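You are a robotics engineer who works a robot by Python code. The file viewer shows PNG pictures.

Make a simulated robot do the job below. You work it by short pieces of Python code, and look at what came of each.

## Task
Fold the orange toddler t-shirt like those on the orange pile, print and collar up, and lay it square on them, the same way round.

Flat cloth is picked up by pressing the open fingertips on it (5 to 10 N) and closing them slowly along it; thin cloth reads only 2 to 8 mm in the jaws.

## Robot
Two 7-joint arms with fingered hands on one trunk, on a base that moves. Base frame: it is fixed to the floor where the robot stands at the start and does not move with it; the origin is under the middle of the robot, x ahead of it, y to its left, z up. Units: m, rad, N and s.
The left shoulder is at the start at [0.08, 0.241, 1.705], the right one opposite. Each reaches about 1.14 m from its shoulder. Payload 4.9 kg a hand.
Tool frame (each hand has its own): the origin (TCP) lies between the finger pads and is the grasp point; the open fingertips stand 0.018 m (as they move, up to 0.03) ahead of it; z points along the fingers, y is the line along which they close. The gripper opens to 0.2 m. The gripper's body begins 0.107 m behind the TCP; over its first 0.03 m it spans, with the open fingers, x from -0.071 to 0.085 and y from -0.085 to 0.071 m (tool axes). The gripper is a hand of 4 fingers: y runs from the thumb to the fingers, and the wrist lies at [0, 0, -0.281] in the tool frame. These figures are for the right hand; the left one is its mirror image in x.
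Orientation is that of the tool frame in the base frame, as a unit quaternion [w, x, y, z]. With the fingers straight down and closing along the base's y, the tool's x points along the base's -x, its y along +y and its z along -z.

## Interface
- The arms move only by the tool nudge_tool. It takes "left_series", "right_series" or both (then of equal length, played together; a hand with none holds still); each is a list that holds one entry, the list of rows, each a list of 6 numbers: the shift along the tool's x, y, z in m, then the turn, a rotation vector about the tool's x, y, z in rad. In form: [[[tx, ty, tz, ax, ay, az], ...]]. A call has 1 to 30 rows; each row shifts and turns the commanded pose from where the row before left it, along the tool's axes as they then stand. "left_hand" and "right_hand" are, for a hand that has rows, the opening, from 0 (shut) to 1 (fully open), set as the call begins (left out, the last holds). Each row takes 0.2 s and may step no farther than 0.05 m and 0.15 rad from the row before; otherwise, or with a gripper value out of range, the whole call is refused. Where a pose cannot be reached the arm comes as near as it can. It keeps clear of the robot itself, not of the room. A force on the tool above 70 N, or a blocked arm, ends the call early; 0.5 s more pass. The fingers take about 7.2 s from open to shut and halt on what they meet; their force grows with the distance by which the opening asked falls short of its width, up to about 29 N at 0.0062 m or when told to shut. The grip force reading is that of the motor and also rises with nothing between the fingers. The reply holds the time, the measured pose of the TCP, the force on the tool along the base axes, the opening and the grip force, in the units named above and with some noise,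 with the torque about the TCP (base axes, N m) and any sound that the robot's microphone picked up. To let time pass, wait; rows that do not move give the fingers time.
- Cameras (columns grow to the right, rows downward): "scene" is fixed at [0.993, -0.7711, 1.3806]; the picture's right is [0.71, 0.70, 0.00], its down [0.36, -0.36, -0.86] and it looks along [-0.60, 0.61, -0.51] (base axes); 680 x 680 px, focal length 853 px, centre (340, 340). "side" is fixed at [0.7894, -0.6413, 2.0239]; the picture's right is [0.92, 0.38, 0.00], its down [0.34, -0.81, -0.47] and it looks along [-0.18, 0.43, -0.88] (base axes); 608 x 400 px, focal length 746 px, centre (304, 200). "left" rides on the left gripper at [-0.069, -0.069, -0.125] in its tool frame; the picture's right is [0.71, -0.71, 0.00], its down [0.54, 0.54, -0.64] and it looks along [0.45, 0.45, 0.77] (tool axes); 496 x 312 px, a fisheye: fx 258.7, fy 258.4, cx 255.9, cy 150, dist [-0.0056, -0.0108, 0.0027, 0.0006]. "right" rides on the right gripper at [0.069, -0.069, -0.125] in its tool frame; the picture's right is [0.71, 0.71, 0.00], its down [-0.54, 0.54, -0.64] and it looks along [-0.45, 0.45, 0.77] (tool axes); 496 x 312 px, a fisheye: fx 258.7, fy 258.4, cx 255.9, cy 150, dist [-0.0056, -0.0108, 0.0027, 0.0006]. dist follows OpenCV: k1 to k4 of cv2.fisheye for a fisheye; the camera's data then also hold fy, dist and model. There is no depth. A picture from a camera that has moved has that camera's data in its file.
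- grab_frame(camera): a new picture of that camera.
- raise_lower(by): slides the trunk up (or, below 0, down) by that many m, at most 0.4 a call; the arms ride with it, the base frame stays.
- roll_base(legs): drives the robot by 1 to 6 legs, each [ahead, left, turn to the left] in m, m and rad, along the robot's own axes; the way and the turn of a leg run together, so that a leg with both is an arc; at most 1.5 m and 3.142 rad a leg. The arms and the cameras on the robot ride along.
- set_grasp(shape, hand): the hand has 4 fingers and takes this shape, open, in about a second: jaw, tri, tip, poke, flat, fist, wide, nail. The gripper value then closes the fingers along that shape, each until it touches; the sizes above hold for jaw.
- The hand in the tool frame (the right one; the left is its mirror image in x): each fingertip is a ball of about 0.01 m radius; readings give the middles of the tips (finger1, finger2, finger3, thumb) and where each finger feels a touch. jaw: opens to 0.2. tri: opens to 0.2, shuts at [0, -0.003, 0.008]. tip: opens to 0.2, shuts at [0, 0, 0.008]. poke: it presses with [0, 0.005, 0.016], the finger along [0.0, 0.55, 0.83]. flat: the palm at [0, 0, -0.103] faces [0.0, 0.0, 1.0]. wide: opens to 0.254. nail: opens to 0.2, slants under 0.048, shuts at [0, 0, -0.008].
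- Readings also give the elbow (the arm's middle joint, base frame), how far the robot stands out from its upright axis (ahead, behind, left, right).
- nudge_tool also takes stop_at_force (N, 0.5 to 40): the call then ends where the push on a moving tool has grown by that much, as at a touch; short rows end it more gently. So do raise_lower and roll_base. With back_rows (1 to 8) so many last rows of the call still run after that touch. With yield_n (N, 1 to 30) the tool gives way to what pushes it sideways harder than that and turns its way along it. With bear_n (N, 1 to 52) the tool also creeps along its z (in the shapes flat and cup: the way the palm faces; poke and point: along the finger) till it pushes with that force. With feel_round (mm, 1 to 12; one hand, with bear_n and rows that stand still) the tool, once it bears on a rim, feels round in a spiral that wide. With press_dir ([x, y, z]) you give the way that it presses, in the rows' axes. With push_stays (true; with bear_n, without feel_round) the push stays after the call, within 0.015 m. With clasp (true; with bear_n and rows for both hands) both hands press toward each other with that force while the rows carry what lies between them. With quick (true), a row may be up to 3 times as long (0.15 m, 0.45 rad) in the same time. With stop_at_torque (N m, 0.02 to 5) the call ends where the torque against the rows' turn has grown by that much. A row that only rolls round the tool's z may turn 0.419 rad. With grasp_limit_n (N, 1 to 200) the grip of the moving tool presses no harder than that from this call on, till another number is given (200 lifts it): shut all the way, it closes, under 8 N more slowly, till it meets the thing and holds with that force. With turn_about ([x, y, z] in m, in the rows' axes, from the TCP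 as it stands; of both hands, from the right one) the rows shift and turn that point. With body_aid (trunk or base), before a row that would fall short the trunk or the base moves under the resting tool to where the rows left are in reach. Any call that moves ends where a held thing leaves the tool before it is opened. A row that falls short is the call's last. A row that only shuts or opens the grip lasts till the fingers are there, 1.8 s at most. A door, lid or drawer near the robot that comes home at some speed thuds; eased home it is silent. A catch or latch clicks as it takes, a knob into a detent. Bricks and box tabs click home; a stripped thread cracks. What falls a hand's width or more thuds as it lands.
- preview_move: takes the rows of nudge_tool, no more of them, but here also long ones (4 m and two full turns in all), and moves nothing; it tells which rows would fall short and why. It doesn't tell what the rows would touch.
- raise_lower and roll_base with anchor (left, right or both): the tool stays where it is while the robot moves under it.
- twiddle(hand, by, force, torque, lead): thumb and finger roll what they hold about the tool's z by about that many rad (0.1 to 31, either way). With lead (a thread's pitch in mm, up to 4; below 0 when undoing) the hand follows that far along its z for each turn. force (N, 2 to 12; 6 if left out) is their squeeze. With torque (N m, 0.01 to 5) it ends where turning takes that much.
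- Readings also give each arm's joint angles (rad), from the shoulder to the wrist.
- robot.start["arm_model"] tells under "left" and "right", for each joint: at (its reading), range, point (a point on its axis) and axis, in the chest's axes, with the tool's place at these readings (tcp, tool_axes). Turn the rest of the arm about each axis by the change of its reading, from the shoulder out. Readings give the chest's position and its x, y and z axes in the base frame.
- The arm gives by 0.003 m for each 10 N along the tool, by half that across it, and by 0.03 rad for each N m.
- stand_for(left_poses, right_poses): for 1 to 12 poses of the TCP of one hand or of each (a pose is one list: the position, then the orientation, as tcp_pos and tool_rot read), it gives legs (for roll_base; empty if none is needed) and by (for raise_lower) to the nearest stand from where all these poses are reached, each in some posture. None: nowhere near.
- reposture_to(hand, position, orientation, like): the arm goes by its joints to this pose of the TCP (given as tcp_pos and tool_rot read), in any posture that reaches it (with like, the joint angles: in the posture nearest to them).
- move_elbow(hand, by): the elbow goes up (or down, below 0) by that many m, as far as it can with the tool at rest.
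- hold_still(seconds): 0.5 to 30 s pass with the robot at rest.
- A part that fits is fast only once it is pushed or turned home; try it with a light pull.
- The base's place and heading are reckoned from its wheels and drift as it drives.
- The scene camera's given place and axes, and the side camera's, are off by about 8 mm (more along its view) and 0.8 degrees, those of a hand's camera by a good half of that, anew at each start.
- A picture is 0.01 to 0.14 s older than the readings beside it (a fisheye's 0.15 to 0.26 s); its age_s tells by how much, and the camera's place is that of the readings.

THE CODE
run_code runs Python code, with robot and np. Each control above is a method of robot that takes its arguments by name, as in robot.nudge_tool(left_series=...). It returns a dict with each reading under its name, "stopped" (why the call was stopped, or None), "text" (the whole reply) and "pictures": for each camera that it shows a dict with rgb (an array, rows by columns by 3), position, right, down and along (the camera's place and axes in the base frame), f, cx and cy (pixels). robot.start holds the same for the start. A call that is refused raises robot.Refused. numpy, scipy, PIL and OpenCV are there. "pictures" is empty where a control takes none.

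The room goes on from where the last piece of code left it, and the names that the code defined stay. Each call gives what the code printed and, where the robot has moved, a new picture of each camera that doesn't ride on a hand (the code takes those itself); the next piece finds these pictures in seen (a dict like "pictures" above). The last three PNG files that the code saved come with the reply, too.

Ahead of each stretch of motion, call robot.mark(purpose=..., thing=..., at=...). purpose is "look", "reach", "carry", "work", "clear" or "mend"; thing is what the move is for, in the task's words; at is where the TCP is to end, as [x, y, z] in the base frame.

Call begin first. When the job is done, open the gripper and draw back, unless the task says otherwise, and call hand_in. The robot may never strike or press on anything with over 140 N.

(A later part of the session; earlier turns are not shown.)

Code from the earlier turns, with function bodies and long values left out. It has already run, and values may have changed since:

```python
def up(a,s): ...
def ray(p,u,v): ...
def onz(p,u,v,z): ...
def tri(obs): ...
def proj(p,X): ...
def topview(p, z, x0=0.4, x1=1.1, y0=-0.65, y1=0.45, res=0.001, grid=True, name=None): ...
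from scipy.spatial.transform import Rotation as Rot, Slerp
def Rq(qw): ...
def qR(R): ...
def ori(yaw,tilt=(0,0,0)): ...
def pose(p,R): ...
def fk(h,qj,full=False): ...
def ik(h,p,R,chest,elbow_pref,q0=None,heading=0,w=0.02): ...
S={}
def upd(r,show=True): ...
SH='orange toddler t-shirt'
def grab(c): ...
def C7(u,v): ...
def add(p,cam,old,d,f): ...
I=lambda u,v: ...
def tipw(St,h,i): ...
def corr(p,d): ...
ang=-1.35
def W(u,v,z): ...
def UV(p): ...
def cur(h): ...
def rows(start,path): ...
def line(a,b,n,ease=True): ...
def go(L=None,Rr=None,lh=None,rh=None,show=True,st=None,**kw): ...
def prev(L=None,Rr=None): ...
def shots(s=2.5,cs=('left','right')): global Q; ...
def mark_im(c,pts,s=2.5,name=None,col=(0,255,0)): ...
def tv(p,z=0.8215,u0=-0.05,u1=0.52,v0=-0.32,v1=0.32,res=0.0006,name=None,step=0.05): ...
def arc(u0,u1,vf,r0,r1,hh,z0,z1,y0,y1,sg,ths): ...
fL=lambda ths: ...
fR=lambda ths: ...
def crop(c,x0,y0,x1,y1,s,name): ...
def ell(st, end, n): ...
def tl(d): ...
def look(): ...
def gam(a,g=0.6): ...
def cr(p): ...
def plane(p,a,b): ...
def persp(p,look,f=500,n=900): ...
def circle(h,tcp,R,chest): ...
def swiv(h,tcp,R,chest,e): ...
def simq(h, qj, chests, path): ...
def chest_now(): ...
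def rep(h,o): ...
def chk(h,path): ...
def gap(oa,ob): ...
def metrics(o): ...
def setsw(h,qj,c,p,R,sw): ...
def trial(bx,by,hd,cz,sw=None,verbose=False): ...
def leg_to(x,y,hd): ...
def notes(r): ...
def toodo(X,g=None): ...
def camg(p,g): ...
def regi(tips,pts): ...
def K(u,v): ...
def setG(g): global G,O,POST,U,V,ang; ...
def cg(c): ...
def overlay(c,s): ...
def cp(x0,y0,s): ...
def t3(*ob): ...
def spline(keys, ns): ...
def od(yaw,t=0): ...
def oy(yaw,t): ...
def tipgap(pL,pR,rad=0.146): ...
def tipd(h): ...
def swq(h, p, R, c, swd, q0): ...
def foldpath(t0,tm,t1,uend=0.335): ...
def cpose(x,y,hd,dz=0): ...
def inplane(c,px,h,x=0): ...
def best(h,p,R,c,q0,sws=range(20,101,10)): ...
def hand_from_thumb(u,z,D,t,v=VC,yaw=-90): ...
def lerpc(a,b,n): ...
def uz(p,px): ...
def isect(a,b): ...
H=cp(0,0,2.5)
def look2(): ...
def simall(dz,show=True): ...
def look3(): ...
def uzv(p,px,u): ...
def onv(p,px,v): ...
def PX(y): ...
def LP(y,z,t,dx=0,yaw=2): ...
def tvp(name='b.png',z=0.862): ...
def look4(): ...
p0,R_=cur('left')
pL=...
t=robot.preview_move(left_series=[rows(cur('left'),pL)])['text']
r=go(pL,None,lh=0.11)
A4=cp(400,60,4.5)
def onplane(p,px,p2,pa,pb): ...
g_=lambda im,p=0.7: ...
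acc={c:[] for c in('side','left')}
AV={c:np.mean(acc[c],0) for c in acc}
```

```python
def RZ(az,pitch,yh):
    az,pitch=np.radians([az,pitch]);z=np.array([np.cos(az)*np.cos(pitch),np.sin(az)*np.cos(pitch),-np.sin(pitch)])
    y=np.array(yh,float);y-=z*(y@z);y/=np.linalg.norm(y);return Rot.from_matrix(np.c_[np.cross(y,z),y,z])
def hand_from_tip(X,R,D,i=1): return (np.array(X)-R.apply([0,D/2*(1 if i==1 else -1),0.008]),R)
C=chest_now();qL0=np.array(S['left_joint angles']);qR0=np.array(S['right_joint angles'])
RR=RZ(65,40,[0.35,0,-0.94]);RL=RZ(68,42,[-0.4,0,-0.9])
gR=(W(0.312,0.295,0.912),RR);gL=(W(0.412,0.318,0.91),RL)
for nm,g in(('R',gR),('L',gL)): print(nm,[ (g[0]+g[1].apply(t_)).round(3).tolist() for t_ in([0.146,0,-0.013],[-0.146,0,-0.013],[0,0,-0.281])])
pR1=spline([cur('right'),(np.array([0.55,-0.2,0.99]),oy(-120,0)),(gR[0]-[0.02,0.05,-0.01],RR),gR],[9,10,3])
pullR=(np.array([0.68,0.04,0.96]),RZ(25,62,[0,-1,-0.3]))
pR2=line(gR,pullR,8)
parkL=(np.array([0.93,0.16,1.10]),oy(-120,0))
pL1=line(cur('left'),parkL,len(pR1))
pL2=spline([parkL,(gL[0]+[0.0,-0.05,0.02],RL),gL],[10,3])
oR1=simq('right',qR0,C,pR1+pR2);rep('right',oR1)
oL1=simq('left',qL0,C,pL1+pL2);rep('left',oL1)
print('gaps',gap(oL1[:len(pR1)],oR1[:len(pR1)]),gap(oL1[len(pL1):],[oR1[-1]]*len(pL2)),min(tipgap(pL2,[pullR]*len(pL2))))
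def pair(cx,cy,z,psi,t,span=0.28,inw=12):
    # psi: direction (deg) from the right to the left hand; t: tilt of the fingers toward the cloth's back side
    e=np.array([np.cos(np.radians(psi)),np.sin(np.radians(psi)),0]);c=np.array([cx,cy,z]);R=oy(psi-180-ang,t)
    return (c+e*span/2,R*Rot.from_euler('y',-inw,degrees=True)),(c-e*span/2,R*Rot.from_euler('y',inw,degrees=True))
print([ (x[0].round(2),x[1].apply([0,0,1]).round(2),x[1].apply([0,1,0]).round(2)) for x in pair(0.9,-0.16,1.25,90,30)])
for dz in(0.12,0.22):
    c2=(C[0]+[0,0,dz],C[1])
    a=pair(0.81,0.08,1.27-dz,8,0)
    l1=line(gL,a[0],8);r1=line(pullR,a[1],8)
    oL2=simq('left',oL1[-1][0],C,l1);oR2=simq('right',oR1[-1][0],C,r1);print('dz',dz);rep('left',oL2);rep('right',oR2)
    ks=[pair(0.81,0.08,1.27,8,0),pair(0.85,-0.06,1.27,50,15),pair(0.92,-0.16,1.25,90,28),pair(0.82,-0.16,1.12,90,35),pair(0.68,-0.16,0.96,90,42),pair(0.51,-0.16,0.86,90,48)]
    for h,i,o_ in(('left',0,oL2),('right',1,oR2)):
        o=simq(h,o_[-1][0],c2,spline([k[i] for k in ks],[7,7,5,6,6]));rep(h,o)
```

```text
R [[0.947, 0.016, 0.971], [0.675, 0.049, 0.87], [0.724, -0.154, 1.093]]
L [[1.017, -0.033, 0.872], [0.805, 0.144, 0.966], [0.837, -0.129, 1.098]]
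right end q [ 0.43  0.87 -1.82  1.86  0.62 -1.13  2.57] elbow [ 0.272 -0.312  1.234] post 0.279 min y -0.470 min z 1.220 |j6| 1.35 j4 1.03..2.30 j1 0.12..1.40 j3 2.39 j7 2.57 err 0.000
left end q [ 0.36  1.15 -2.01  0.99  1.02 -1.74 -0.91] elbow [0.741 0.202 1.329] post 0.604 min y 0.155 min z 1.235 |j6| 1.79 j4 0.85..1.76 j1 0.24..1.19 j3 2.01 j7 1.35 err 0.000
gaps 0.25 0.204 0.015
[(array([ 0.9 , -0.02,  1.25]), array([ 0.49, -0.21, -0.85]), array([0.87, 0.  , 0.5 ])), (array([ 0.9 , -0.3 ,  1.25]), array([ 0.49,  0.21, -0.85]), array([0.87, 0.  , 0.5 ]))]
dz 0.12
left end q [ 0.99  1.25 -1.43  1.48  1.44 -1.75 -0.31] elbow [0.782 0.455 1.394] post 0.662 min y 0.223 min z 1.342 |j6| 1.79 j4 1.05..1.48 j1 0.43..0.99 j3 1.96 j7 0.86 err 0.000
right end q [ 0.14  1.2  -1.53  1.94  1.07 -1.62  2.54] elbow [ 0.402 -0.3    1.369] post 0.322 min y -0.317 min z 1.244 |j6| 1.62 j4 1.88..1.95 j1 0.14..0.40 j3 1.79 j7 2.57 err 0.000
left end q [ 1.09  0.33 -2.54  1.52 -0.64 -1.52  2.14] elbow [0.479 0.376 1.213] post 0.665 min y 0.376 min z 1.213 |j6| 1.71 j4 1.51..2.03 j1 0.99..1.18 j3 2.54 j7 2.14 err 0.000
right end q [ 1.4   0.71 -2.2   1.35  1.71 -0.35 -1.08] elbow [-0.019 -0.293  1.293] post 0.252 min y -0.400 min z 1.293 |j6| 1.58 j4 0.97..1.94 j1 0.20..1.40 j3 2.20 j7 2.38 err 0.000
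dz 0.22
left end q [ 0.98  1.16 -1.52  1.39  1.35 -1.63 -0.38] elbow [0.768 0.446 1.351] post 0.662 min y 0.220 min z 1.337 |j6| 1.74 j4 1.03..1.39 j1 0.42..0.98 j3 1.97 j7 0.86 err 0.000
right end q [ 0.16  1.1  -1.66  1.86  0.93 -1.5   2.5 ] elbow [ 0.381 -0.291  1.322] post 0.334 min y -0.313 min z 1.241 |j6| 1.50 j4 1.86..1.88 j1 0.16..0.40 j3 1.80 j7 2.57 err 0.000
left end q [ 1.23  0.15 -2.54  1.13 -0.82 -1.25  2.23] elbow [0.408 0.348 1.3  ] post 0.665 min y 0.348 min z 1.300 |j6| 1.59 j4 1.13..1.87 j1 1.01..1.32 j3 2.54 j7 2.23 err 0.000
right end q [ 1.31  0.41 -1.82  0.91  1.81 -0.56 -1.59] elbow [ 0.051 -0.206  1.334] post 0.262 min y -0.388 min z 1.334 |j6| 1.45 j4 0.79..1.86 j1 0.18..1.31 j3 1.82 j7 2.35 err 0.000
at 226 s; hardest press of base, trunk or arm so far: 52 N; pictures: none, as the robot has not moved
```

```python
preR=(gR[0]+[-0.022,-0.048,0.008],RR)
parkL=(gL[0]+[0.03,0.05,0.17],RL)
pR=spline([cur('right'),(np.array([0.53,-0.21,1.0]),oy(-122,-2)),preR],[10,12])
pL=spline([cur('left'),(np.array([0.90,0.115,1.06]),oy(-115,-10)),parkL],[7,11]);pL+=[pL[-1]]*4
oR=chk('right',pR);oL=chk('left',pL);print(gap(oL,oR),min(tipgap(pL,pR)))
for h,p_ in(('left',pL),('right',pR)): print(h,max(np.linalg.norm(r_[:3]) for r_ in rows(cur(h),p_)),max(np.linalg.norm(r_[3:]) for r_ in rows(cur(h),p_)))
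print('lowest spare',min(min((p_[0]+p_[1].apply([s_*0.146,0,-0.013]))[2] for s_ in(-1,1)) for p_ in pR),min(min((p_[0]+p_[1].apply([s_*0.146,0,-0.013]))[2] for s_ in(-1,1)) for p_ in pL))
t=robot.preview_move(left_series=[rows(cur('left'),pL)],right_series=[rows(cur('right'),pR)])['text'];print(t[:200])
assert 'every row is in reach' in t
robot.mark(purpose='mend',thing=SH,at=preR[0].tolist())
r=go(pL,pR,lh=0.16,rh=0.16);notes(r)
def look5():
    shots(cs=())
    for h in('left','right'): print(h,tipd(h),[(UV(tipw(S,h,i)).tolist(),float(tipw(S,h,i)[2].round(4))) for i in(1,3)])
    up(g_(Q['side']['rgb'][90:290,400:608],0.8),5).save('a.png');up(g_(Q['left']['rgb'],0.8),2.5).save('b.png');up(g_(Q['right']['rgb'],0.8),2.5).save('c.png')
A5=cp(400,90,5)
look5()
```

```text
right end q [ 0.26  0.81 -1.45  1.1   1.69 -0.91  1.38] elbow [ 0.311 -0.266  1.223] post 0.276 min y -0.473 min z 1.223 |j6| 1.34 j4 1.10..2.30 j1 0.26..1.47 j3 2.46 j7 1.39 err 0.000
left end q [ 0.61  1.38 -1.94  1.41  1.08 -1.95 -0.89] elbow [0.802 0.297 1.429] post 0.699 min y 0.297 min z 1.233 |j6| 1.99 j4 1.29..1.72 j1 0.61..1.08 j3 1.94 j7 1.37 err 0.000
0.249 0.139
left 0.015696659501746393 0.18289927544739143
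right 0.03493633567651584 0.10601086213384442
lowest spare 0.8777388722586559 1.012753982189402
every row is in reach
left fingertips at the last pose, as now bent (base frame): [[0.834, 0.195, 1.136], [0.934, 0.113, 1.061], [1.047, 0.02, 1.042], [0.96, 0.129, 1.089]]
right fingertips at the las
Traceback (most recent call last):
  File "code105", line 11, in <module>
    r=go(pL,pR,lh=0.16,rh=0.16);notes(r)
  File "code10", line 27, in go
    return upd(robot.nudge_tool(**kw),show)
               ~~~~~~~~~~~~~~~~^^^^^^
Refused: row 8 steps farther than a row can; nothing moved
at 226 s; hardest press of base, trunk or arm so far: 52 N; pictures: scene, side
```

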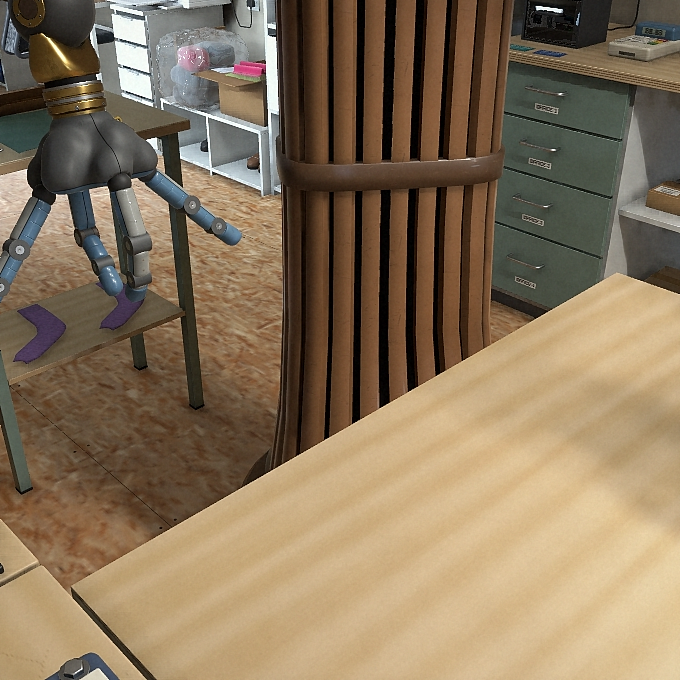

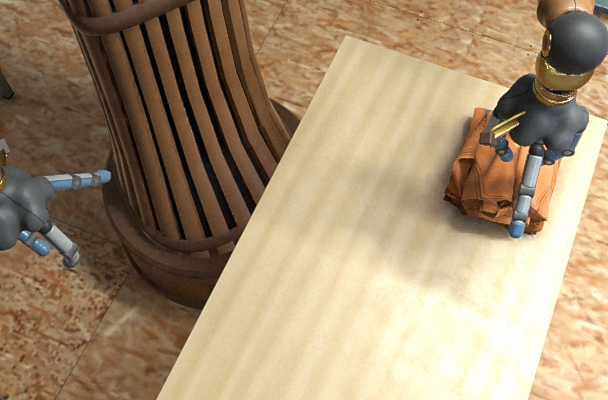

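```python
parkL=(gL[0]+[0.03,0.06,0.16],RZ(68,52,[-0.4,-0.3,-0.9]))
pL=spline([cur('left'),(np.array([0.90,0.115,1.055]),Slerp([0,1],Rot.concatenate([cur('left')[1],parkL[1]]))(0.4)),parkL],[8,12]);pL+=[pL[-1]]*2
oL=chk('left',pL);print(gap(oL,oR),min(tipgap(pL,pR)),max(np.linalg.norm(r_[3:]) for r_ in rows(cur('left'),pL)))
print('lowest spare',min(min((p_[0]+p_[1].apply([s_*0.146,0,-0.013]))[2] for s_ in(-1,1)) for p_ in pL))
def okp(L=None,Rr=None):
    kw={}
    if L is not None: kw['left_series']=[rows(cur('left'),L)]
    if Rr is not None: kw['right_series']=[rows(cur('right'),Rr)]
    t=robot.preview_move(**kw)['text']
    if 'every row is in reach' not in t: print(t);raise RuntimeError('preview falls short')
okp(pL,pR)
r=go(pL,pR,lh=0.16,rh=0.16);notes(r)
def look5():
    shots(cs=())
    for h in('left','right'): print(h,tipd(h),[(UV(tipw(S,h,i)).tolist(),float(tipw(S,h,i)[2].round(4))) for i in(1,3)])
    up(g_(Q['side']['rgb'][90:290,400:608],0.8),5).save('a.png');up(g_(Q['left']['rgb'],0.8),2.5).save('b.png');up(g_(Q['right']['rgb'],0.8),2.5).save('c.png')
A5=cp(400,90,5)
look5()
```

```text
left end q [ 0.73  1.37 -1.88  1.51  1.09 -1.85 -0.75] elbow [0.804 0.349 1.427] post 0.742 min y 0.349 min z 1.233 |j6| 1.92 j4 1.43..1.72 j1 0.73..1.08 j3 1.88 j7 1.37 err 0.000
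0.25 0.161 0.12235843905356394
lowest spare 1.006501556071326
t 231.7 stopped None
  left [0.9449, 0.1256, 1.0703] yaw 138.3 z [ 0.23  0.57 -0.79] F [-2.4, -0.8, -0.5] w 0.0314 g 0.0 elb [0.812, 0.339, 1.474] q [0.709, 1.491, -2.007, 1.541, 1.223, -1.738, -0.675]
  right [0.7933, -0.0055, 0.9202] yaw -167.0 z [ 0.32  0.69 -0.65] F [-1.0, 0.5, 0.9] w 0.0314 g 0.1 elb [0.307, -0.273, 1.223] q [0.276, 0.817, -1.475, 1.143, 1.676, -0.892, 1.414]
['hardest press of base, trunk or arm so far: 52 N']
left 0.0511 [([0.4299, 0.3687], 1.0494), ([0.4577, 0.4], 1.0788)]
right 0.0517 [([0.297, 0.2349], 0.8967), ([0.2886, 0.2715], 0.9323)]
at 232 s; hardest press of base, trunk or arm so far: 52 N; pictures: scene, side, a.png, b.png, c.png
```

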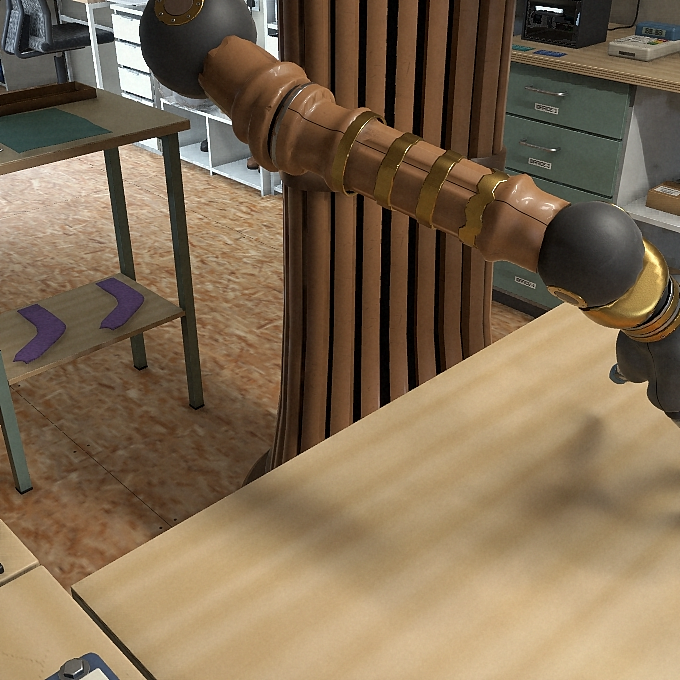

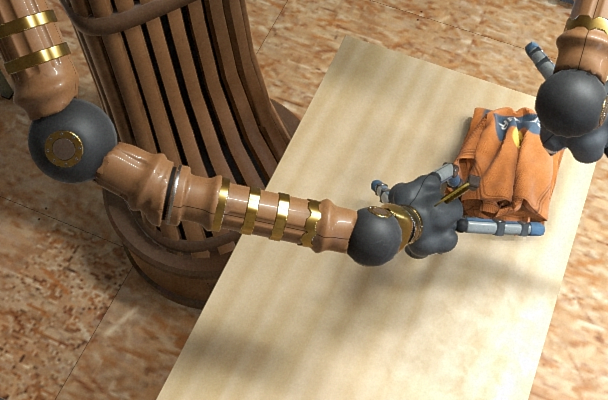

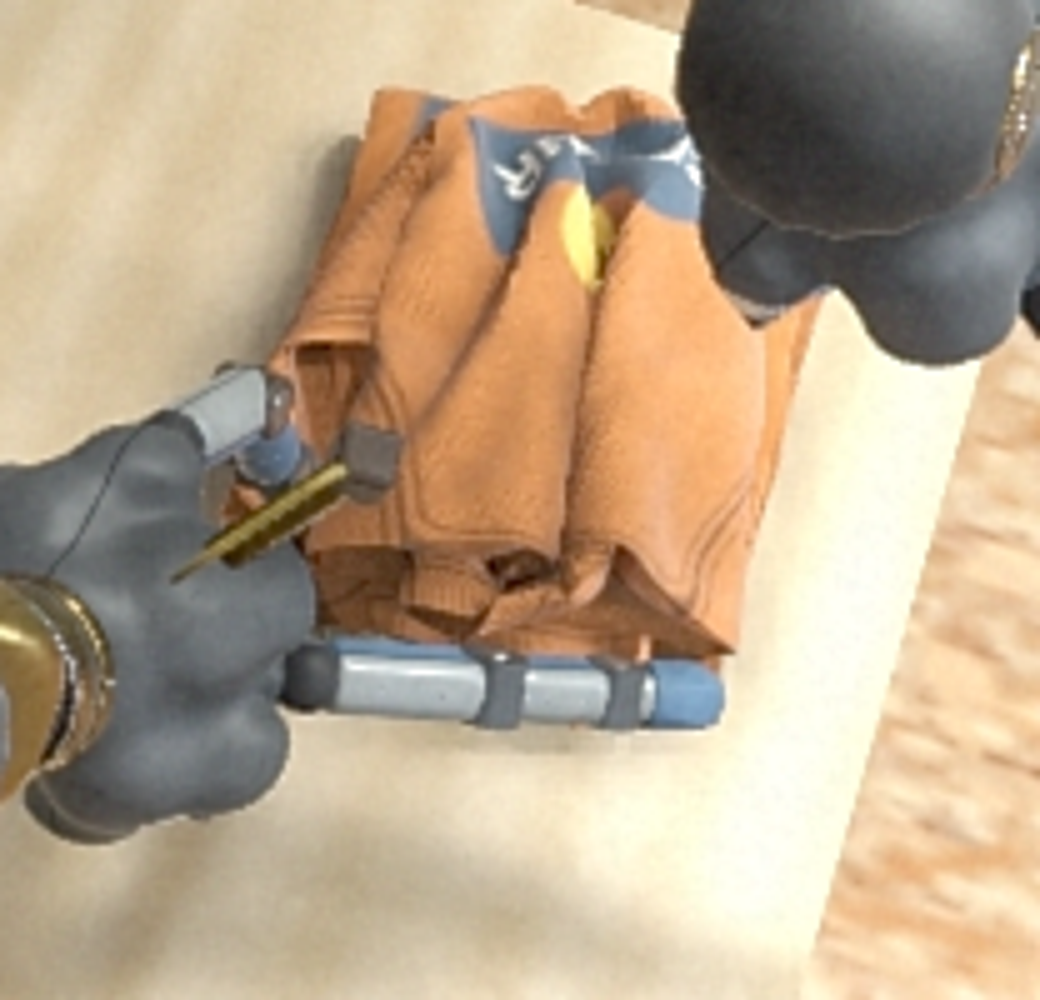

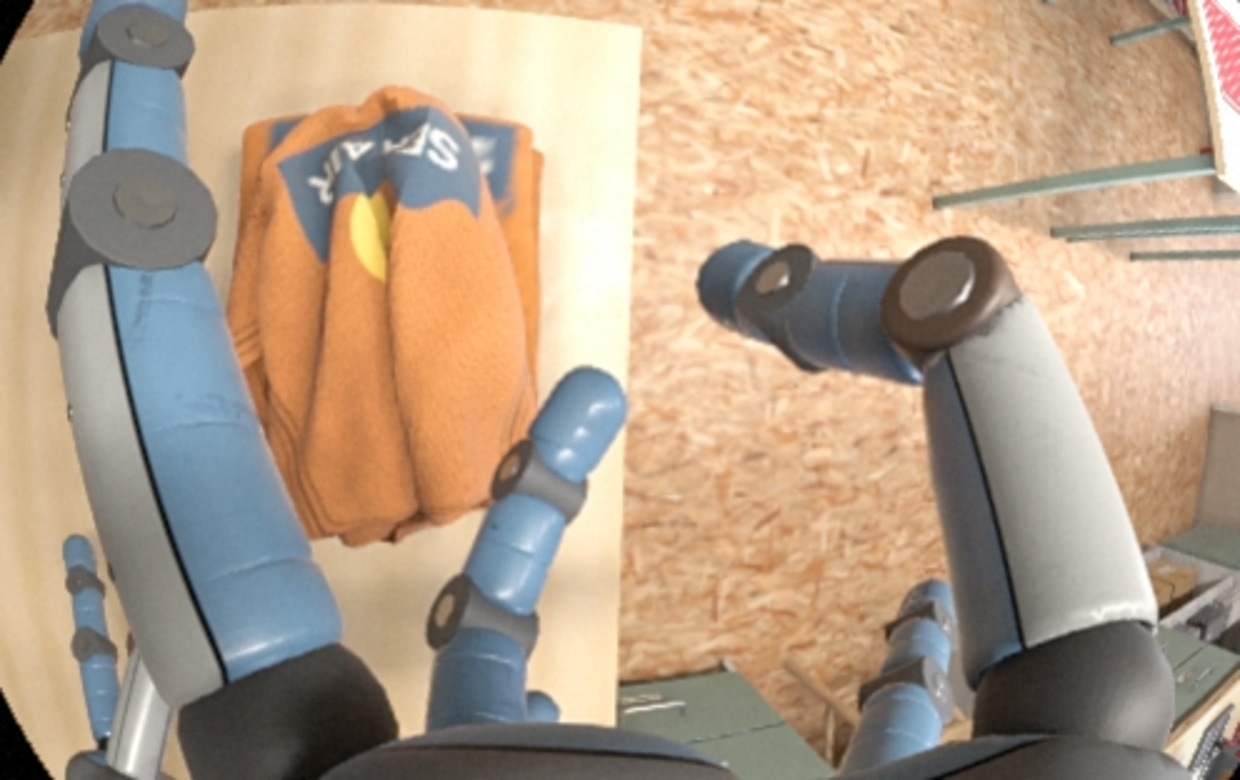

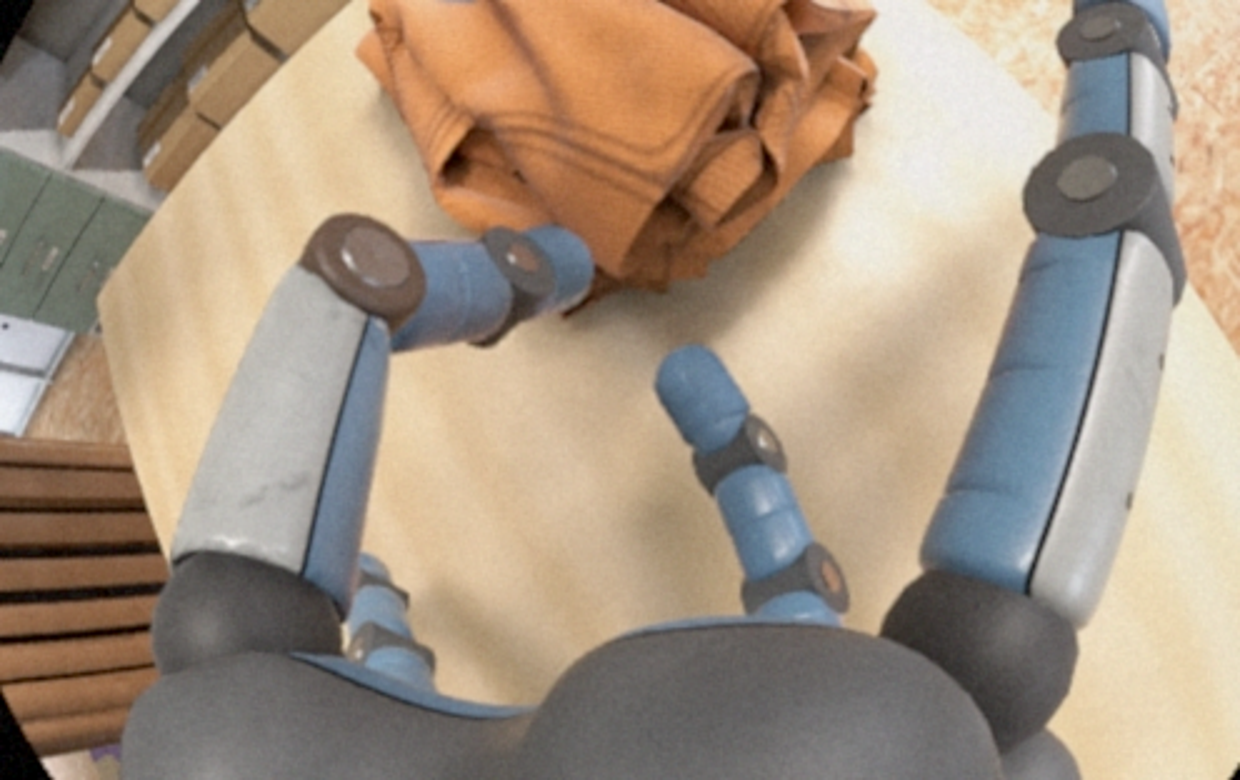

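```python
for nm,a,b in [('near corner',(305,548),(622,276)),('junction',(408,548),(662,198)),('near shoulder',(557,558),(757,68)),('rib near end',(402,607),(702,228)),('far corner',(737,653),(875,12)),('low edge',(335,633),(668,290)),('cuff-like',(292,347),(440,178))]:
    print(nm,t3((Q['side'],*A5(*a)),(Q['right'],*H(*b))))
acc=[cg('right')['rgb'].astype(float) for k in range(6)]
up(g_(np.mean(acc,0)[0:150,190:370],0.6),6.5).save('c.png');print(UV(Q['right']['position']),Q['right']['position'])
```

```text
near corner (array([0.2985, 0.2564, 0.9366]), [0.0047, 0.0047])
junction (array([0.3231, 0.2589, 0.9531]), [0.0022, 0.0022])
near shoulder (array([0.3718, 0.2892, 0.9258]), [0.0033, 0.0033])
rib near end (array([0.3299, 0.2634, 0.9101]), [0.0009, 0.0009])
far corner (array([0.441 , 0.3029, 0.8857]), [0.0027, 0.0027])
low edge (array([0.3123, 0.2698, 0.8671]), [0.0013, 0.0013])
cuff-like (array([0.2645, 0.3852, 0.8537]), [0.0013, 0.0013])
[0.3069 0.1938] [ 0.80957699 -0.05973235  1.0823581 ]
at 232 s; hardest press of base, trunk or arm so far: 52 N; pictures: c.png
```

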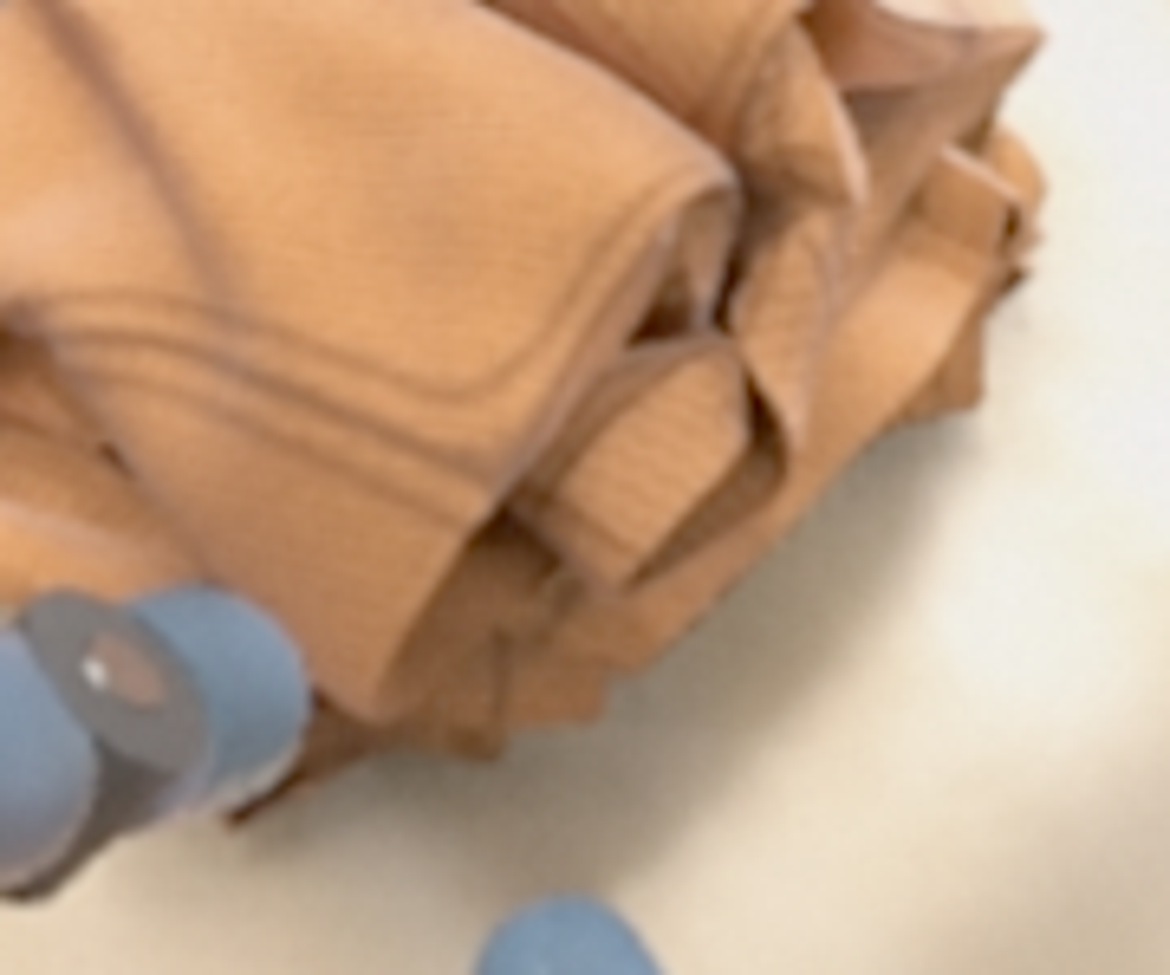

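```python
acc=[cg('left')['rgb'].astype(float) for k in range(6)]
up(g_(np.mean(acc,0)[140:240,90:220],0.7),8).save('b.png');print(UV(Q['left']['position']),Q['left']['position'])
for nm,a,b,c in [('junction',(408,548),(662,198),(318,533)),('near shoulder',(557,558),(757,68),(417,512))]:
    print(nm,t3((Q['side'],*A5(*a)),(Q['right'],*H(*b)),(Q['left'],*H(*c))))
for z in(0.885,0.895,0.905,0.915): print(z,UV(onz(Q['right'],*H(622,276),z)),UV(onz(Q['side'],*A5(305,548),z)),(proj(Q['left'],onz(Q['right'],*H(622,276),z))[0]-[90,140])*8)
```

```text
[0.3912 0.3916] [0.89425263 0.13784422 1.22071025]
junction (array([0.326 , 0.2831, 0.9091]), [0.0034, 0.0039, 0.0007])
near shoulder (array([0.3755, 0.296 , 0.9143]), [0.0043, 0.0035, 0.002])
0.885 [0.3019 0.2774] [0.2937 0.2874] [190.93382814 569.91860617]
0.895 [0.3021 0.2732] [0.2937 0.2816] [182.42298963 613.51567047]
0.905 [0.3024 0.2689] [0.2938 0.2757] [173.87247588 659.09854995]
0.915 [0.3026 0.2647] [0.2938 0.2698] [165.31473285 706.75652664]
at 232 s; hardest press of base, trunk or arm so far: 52 N; pictures: b.png
```

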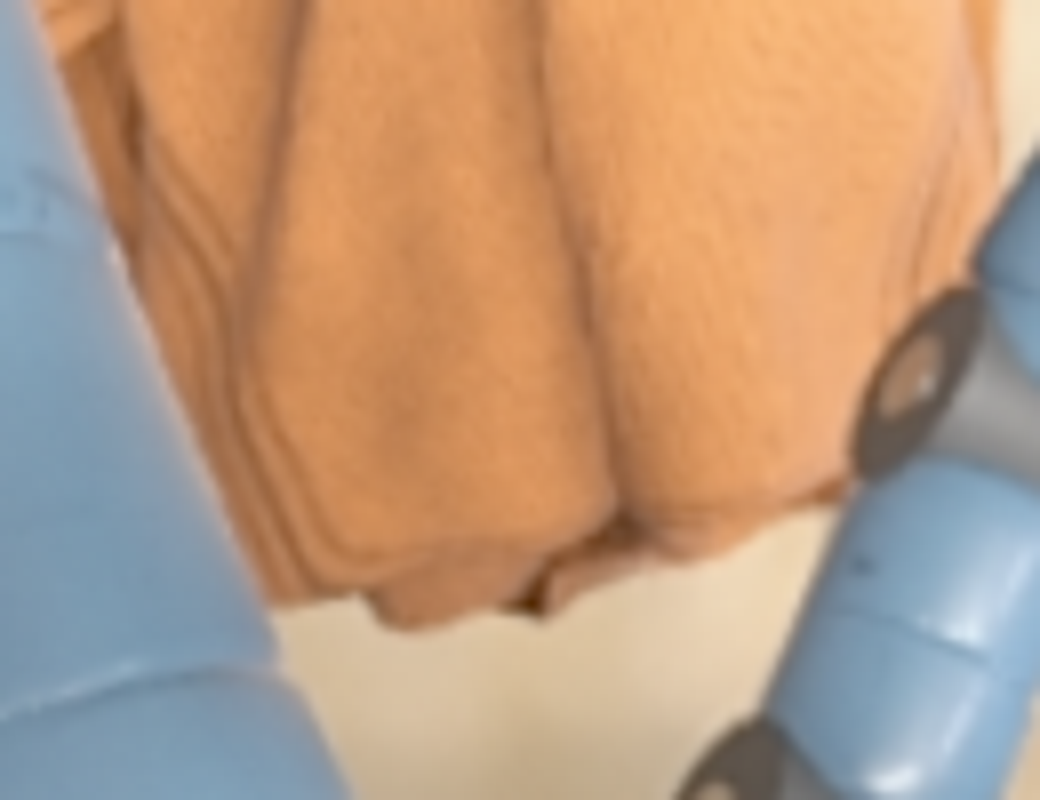

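```python
Dr=0.0517
ks=[cur('right'),hand_from_tip(W(0.315,0.255,0.890),RR,Dr),hand_from_tip(W(0.319,0.288,0.888),RR,Dr)]
pR=spline(ks,[3,4]);chk('right',pR)
robot.mark(purpose='mend',thing=SH,at=pR[-1][0].tolist())
r=go(None,pR);notes(r)
look5();up(g_(Q['right']['rgb'][30:220,170:390],0.65),5.5).save('c.png')
```

```text
right end q [ 0.14  0.81 -1.44  1.05  1.7  -0.84  1.41] elbow [ 0.342 -0.238  1.224] post 0.373 min y -0.269 min z 1.224 |j6| 0.90 j4 1.04..1.12 j1 0.14..0.27 j3 1.47 j7 1.41 err 0.000
t 233.6 stopped None
  left [0.9449, 0.1256, 1.0703] yaw 138.3 z [ 0.23  0.57 -0.79] F [-2.2, -1.0, -0.4] w 0.0314 g 0.0 elb [0.812, 0.338, 1.474] q [0.707, 1.491, -2.007, 1.541, 1.225, -1.738, -0.675]
  right [0.815, 0.048, 0.9112] yaw -166.8 z [ 0.33  0.7  -0.64] F [-0.2, -0.9, 0.5] w 0.0314 g 0.1 elb [0.334, -0.239, 1.221] q [0.143, 0.805, -1.422, 1.072, 1.669, -0.841, 1.428]
['hardest press of base, trunk or arm so far: 52 N']
left 0.0511 [([0.4299, 0.3687], 1.0494), ([0.4577, 0.4], 1.0788)]
right 0.0517 [([0.3187, 0.2886], 0.8877), ([0.3101, 0.325], 0.9234)]
at 234 s; hardest press of base, trunk or arm so far: 52 N; pictures: scene, side, a.png, b.png, c.png
```

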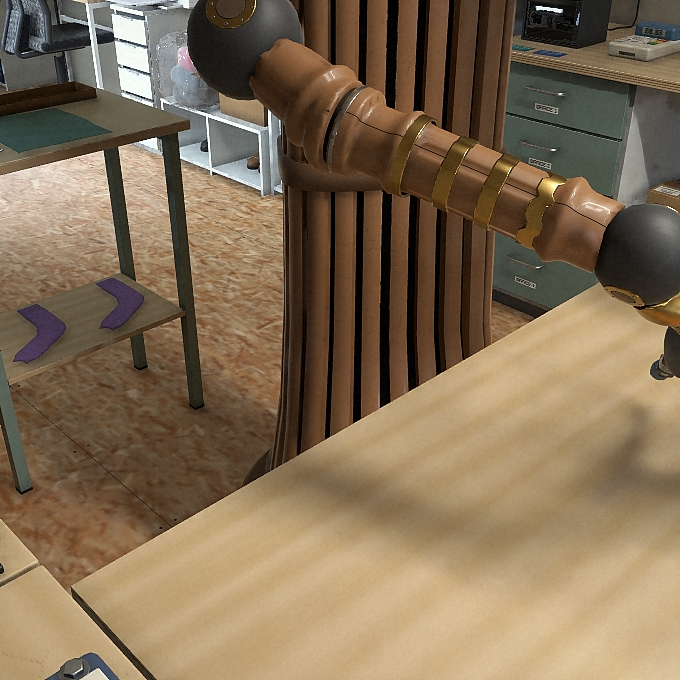

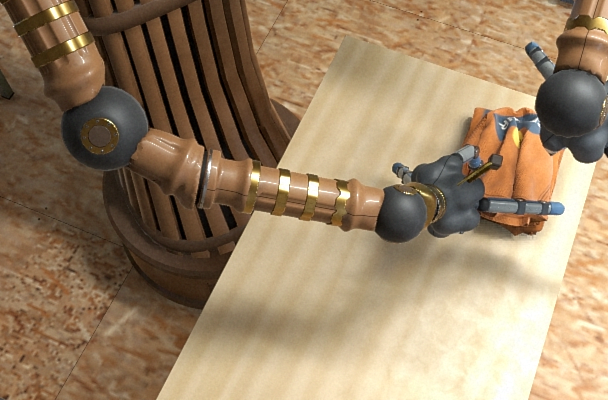

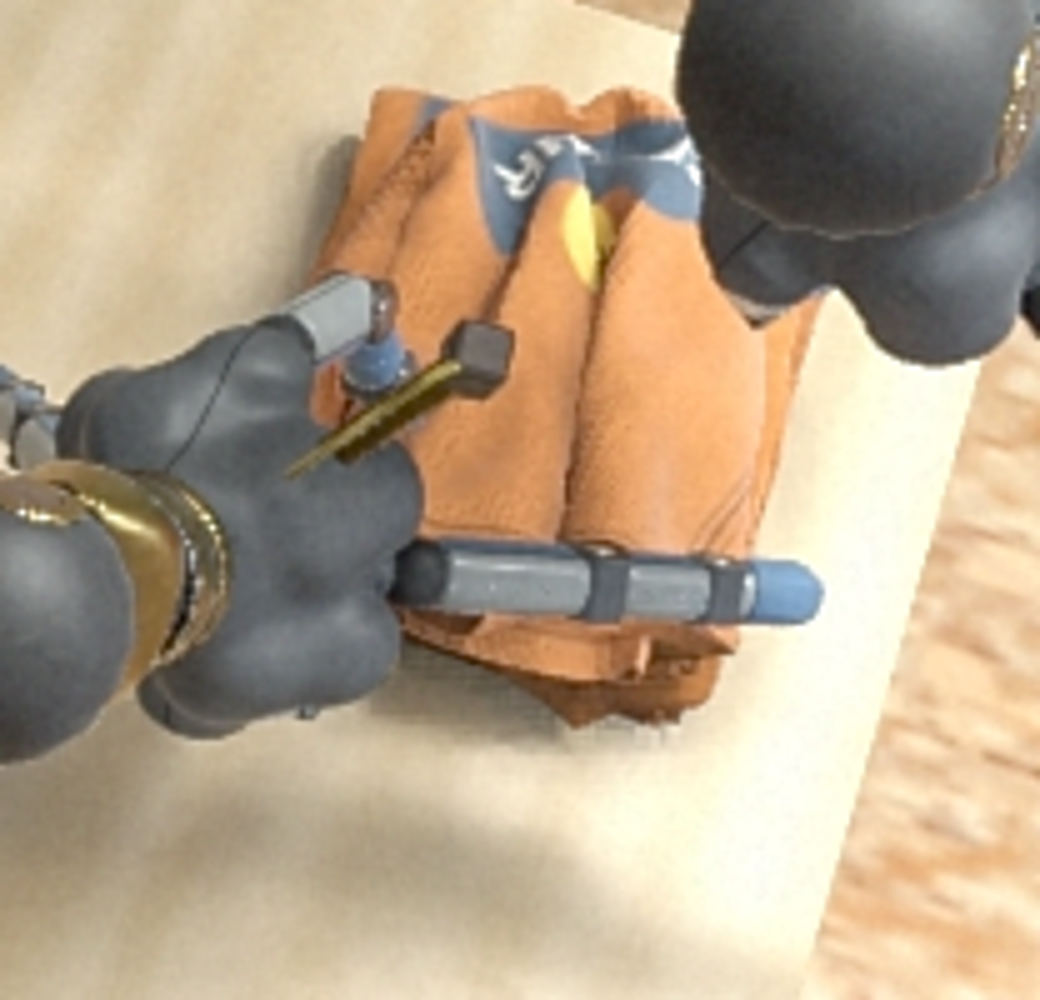

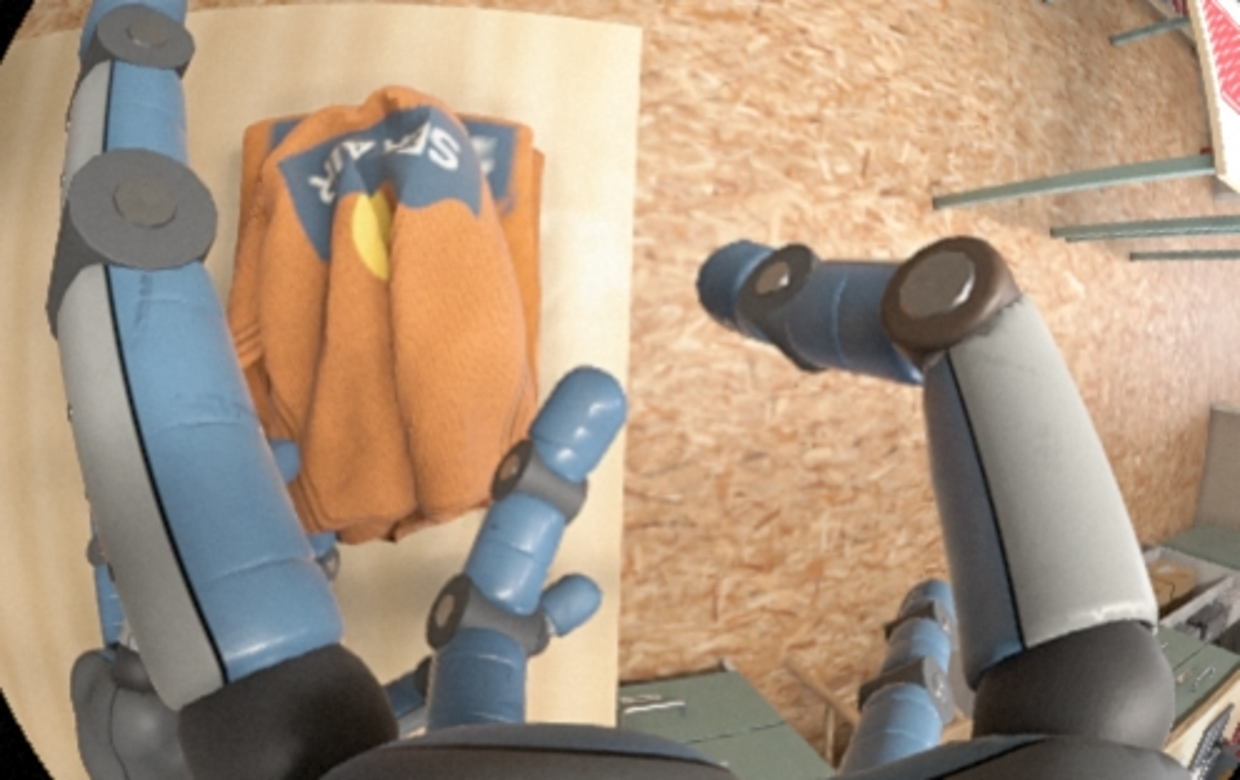

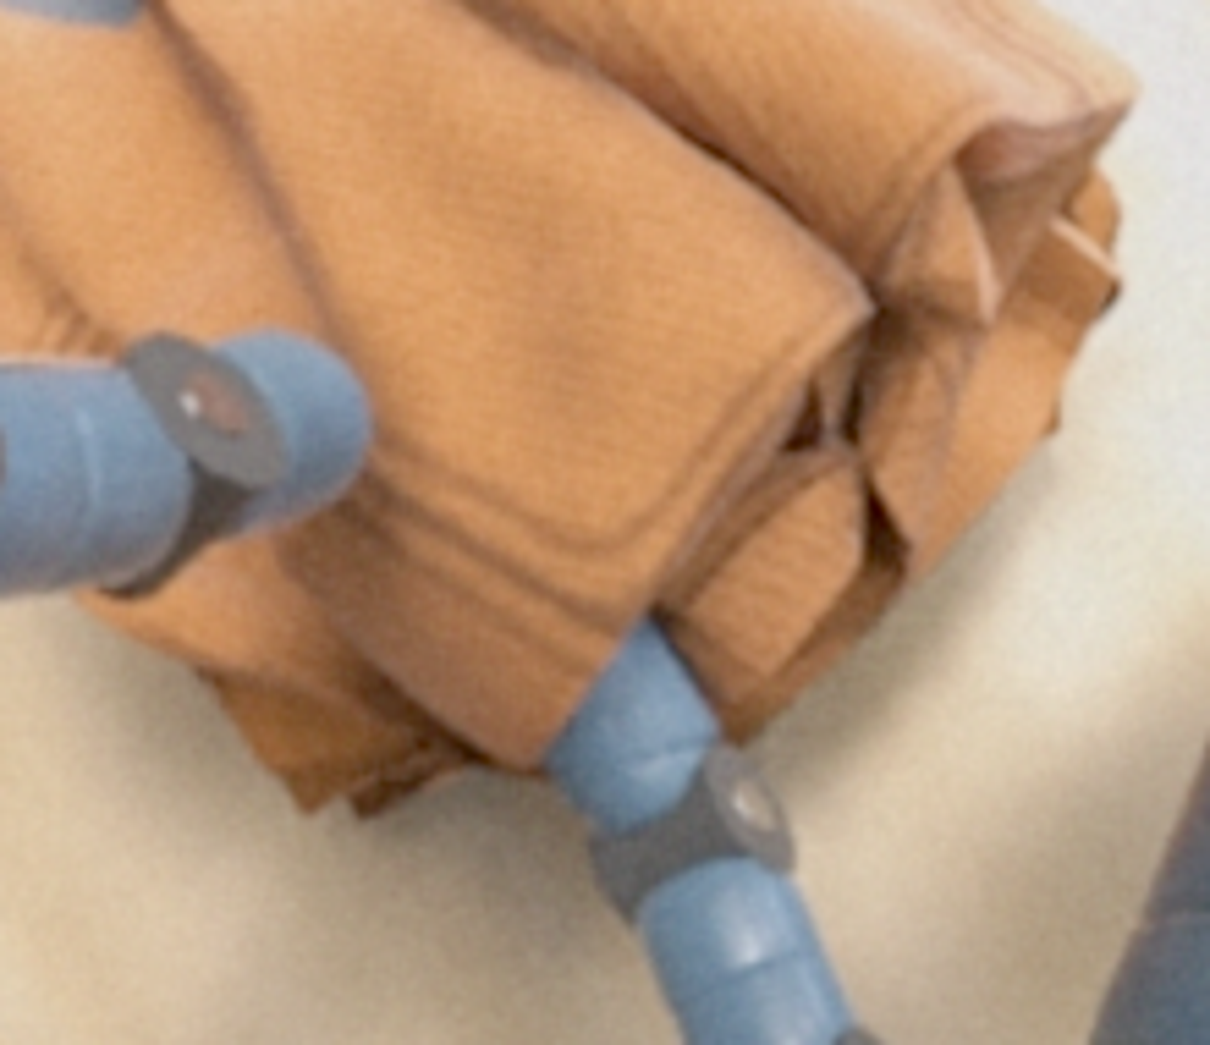

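```python
def hpts(h,shut,D=0.05):
    P=[(0,0,-0.135,0.075),(0,0,-0.17,0.06),(0,0,-0.21,0.042),(0,0,-0.245,0.04),(0,0,-0.281,0.05),((0.069 if h=='right' else -0.069),-0.069,-0.125,0.02)]
    for s_ in(-1,1):
        ch=[(0.055,-0.105),(0.098,-0.052),(0.116,0.006)] if shut else [(0.055,-0.105),(0.105,-0.06),(0.146,-0.013)]
        for a,b in zip(ch[:-1],ch[1:]):
            for t_ in np.linspace(0,1,4): P.append((s_*(a[0]*(1-t_)+b[0]*t_),0,a[1]*(1-t_)+b[1]*t_,0.013))
        d_=0.01 if shut else D/2;ch=[(0.055,-0.105),(0.055+0.5*d_,-0.05),(d_,0.008)]
        for a,b in zip(ch[:-1],ch[1:]):
            for t_ in np.linspace(0,1,4): P.append((0,s_*(a[0]*(1-t_)+b[0]*t_),a[1]*(1-t_)+b[1]*t_,0.012))
    return np.array(P)
def hh(pL,pR,sl=False,sr=False):
    A=hpts('left',sl);B=hpts('right',sr);out=[]
    for a,b in zip(pL,pR):
        X=a[0]+a[1].apply(A[:,:3]);Y=b[0]+b[1].apply(B[:,:3])
        out.append(round(float((np.linalg.norm(X[:,None]-Y[None],axis=2)-A[:,3,None]-B[None,:,3]).min()),3))
    return out
preL=(gL[0]+[-0.01,-0.05,0.012],RL)
for az,pt,x in[(65,40,0.70),(30,50,0.70),(10,50,0.70),(10,55,0.69),(0,55,0.70),(20,55,0.68)]:
    R_=RZ(az,pt,[-np.cos(np.radians(az))*0.7,-np.sin(np.radians(az))*0.7,-0.7]);pu=(np.array([x,0.04,0.95]),R_)
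    o=simq('right',S['right_joint angles'],chest_now(),line(cur('right'),pu,10))
    print(az,pt,x,hh([gL,preL],[pu,pu],False,True),o[-1][0].round(2))
```

```text
65 40 0.7 [0.004, 0.019] [ 0.56  0.75 -1.68  1.55  1.45 -0.88  2.15]
30 50 0.7 [0.044, 0.039] [ 0.68  0.52 -1.73  1.84  0.53 -1.03  3.13]
10 50 0.7 [0.081, 0.069] [ 0.76  0.25 -1.71  1.89  0.12 -1.16  3.35]
10 55 0.69 [0.091, 0.075] [ 0.63  0.34 -1.65  1.89  0.18 -1.26  3.45]
0 55 0.7 [0.079, 0.065] [ 0.5   0.26 -1.51  1.86  0.02 -1.31  3.58]
20 55 0.68 [0.081, 0.072] [ 0.68  0.45 -1.73  1.9   0.35 -1.2   3.33]
at 234 s; hardest press of base, trunk or arm so far: 52 N; pictures: none, as the robot has not moved
```

```python
import inspect
look5()
```

```text
left 0.0511 [([0.4299, 0.3687], 1.0494), ([0.4577, 0.4], 1.0788)]
right 0.0517 [([0.3187, 0.2886], 0.8877), ([0.3101, 0.325], 0.9234)]
at 234 s; hardest press of base, trunk or arm so far: 52 N; pictures: a.png, b.png, c.png
```

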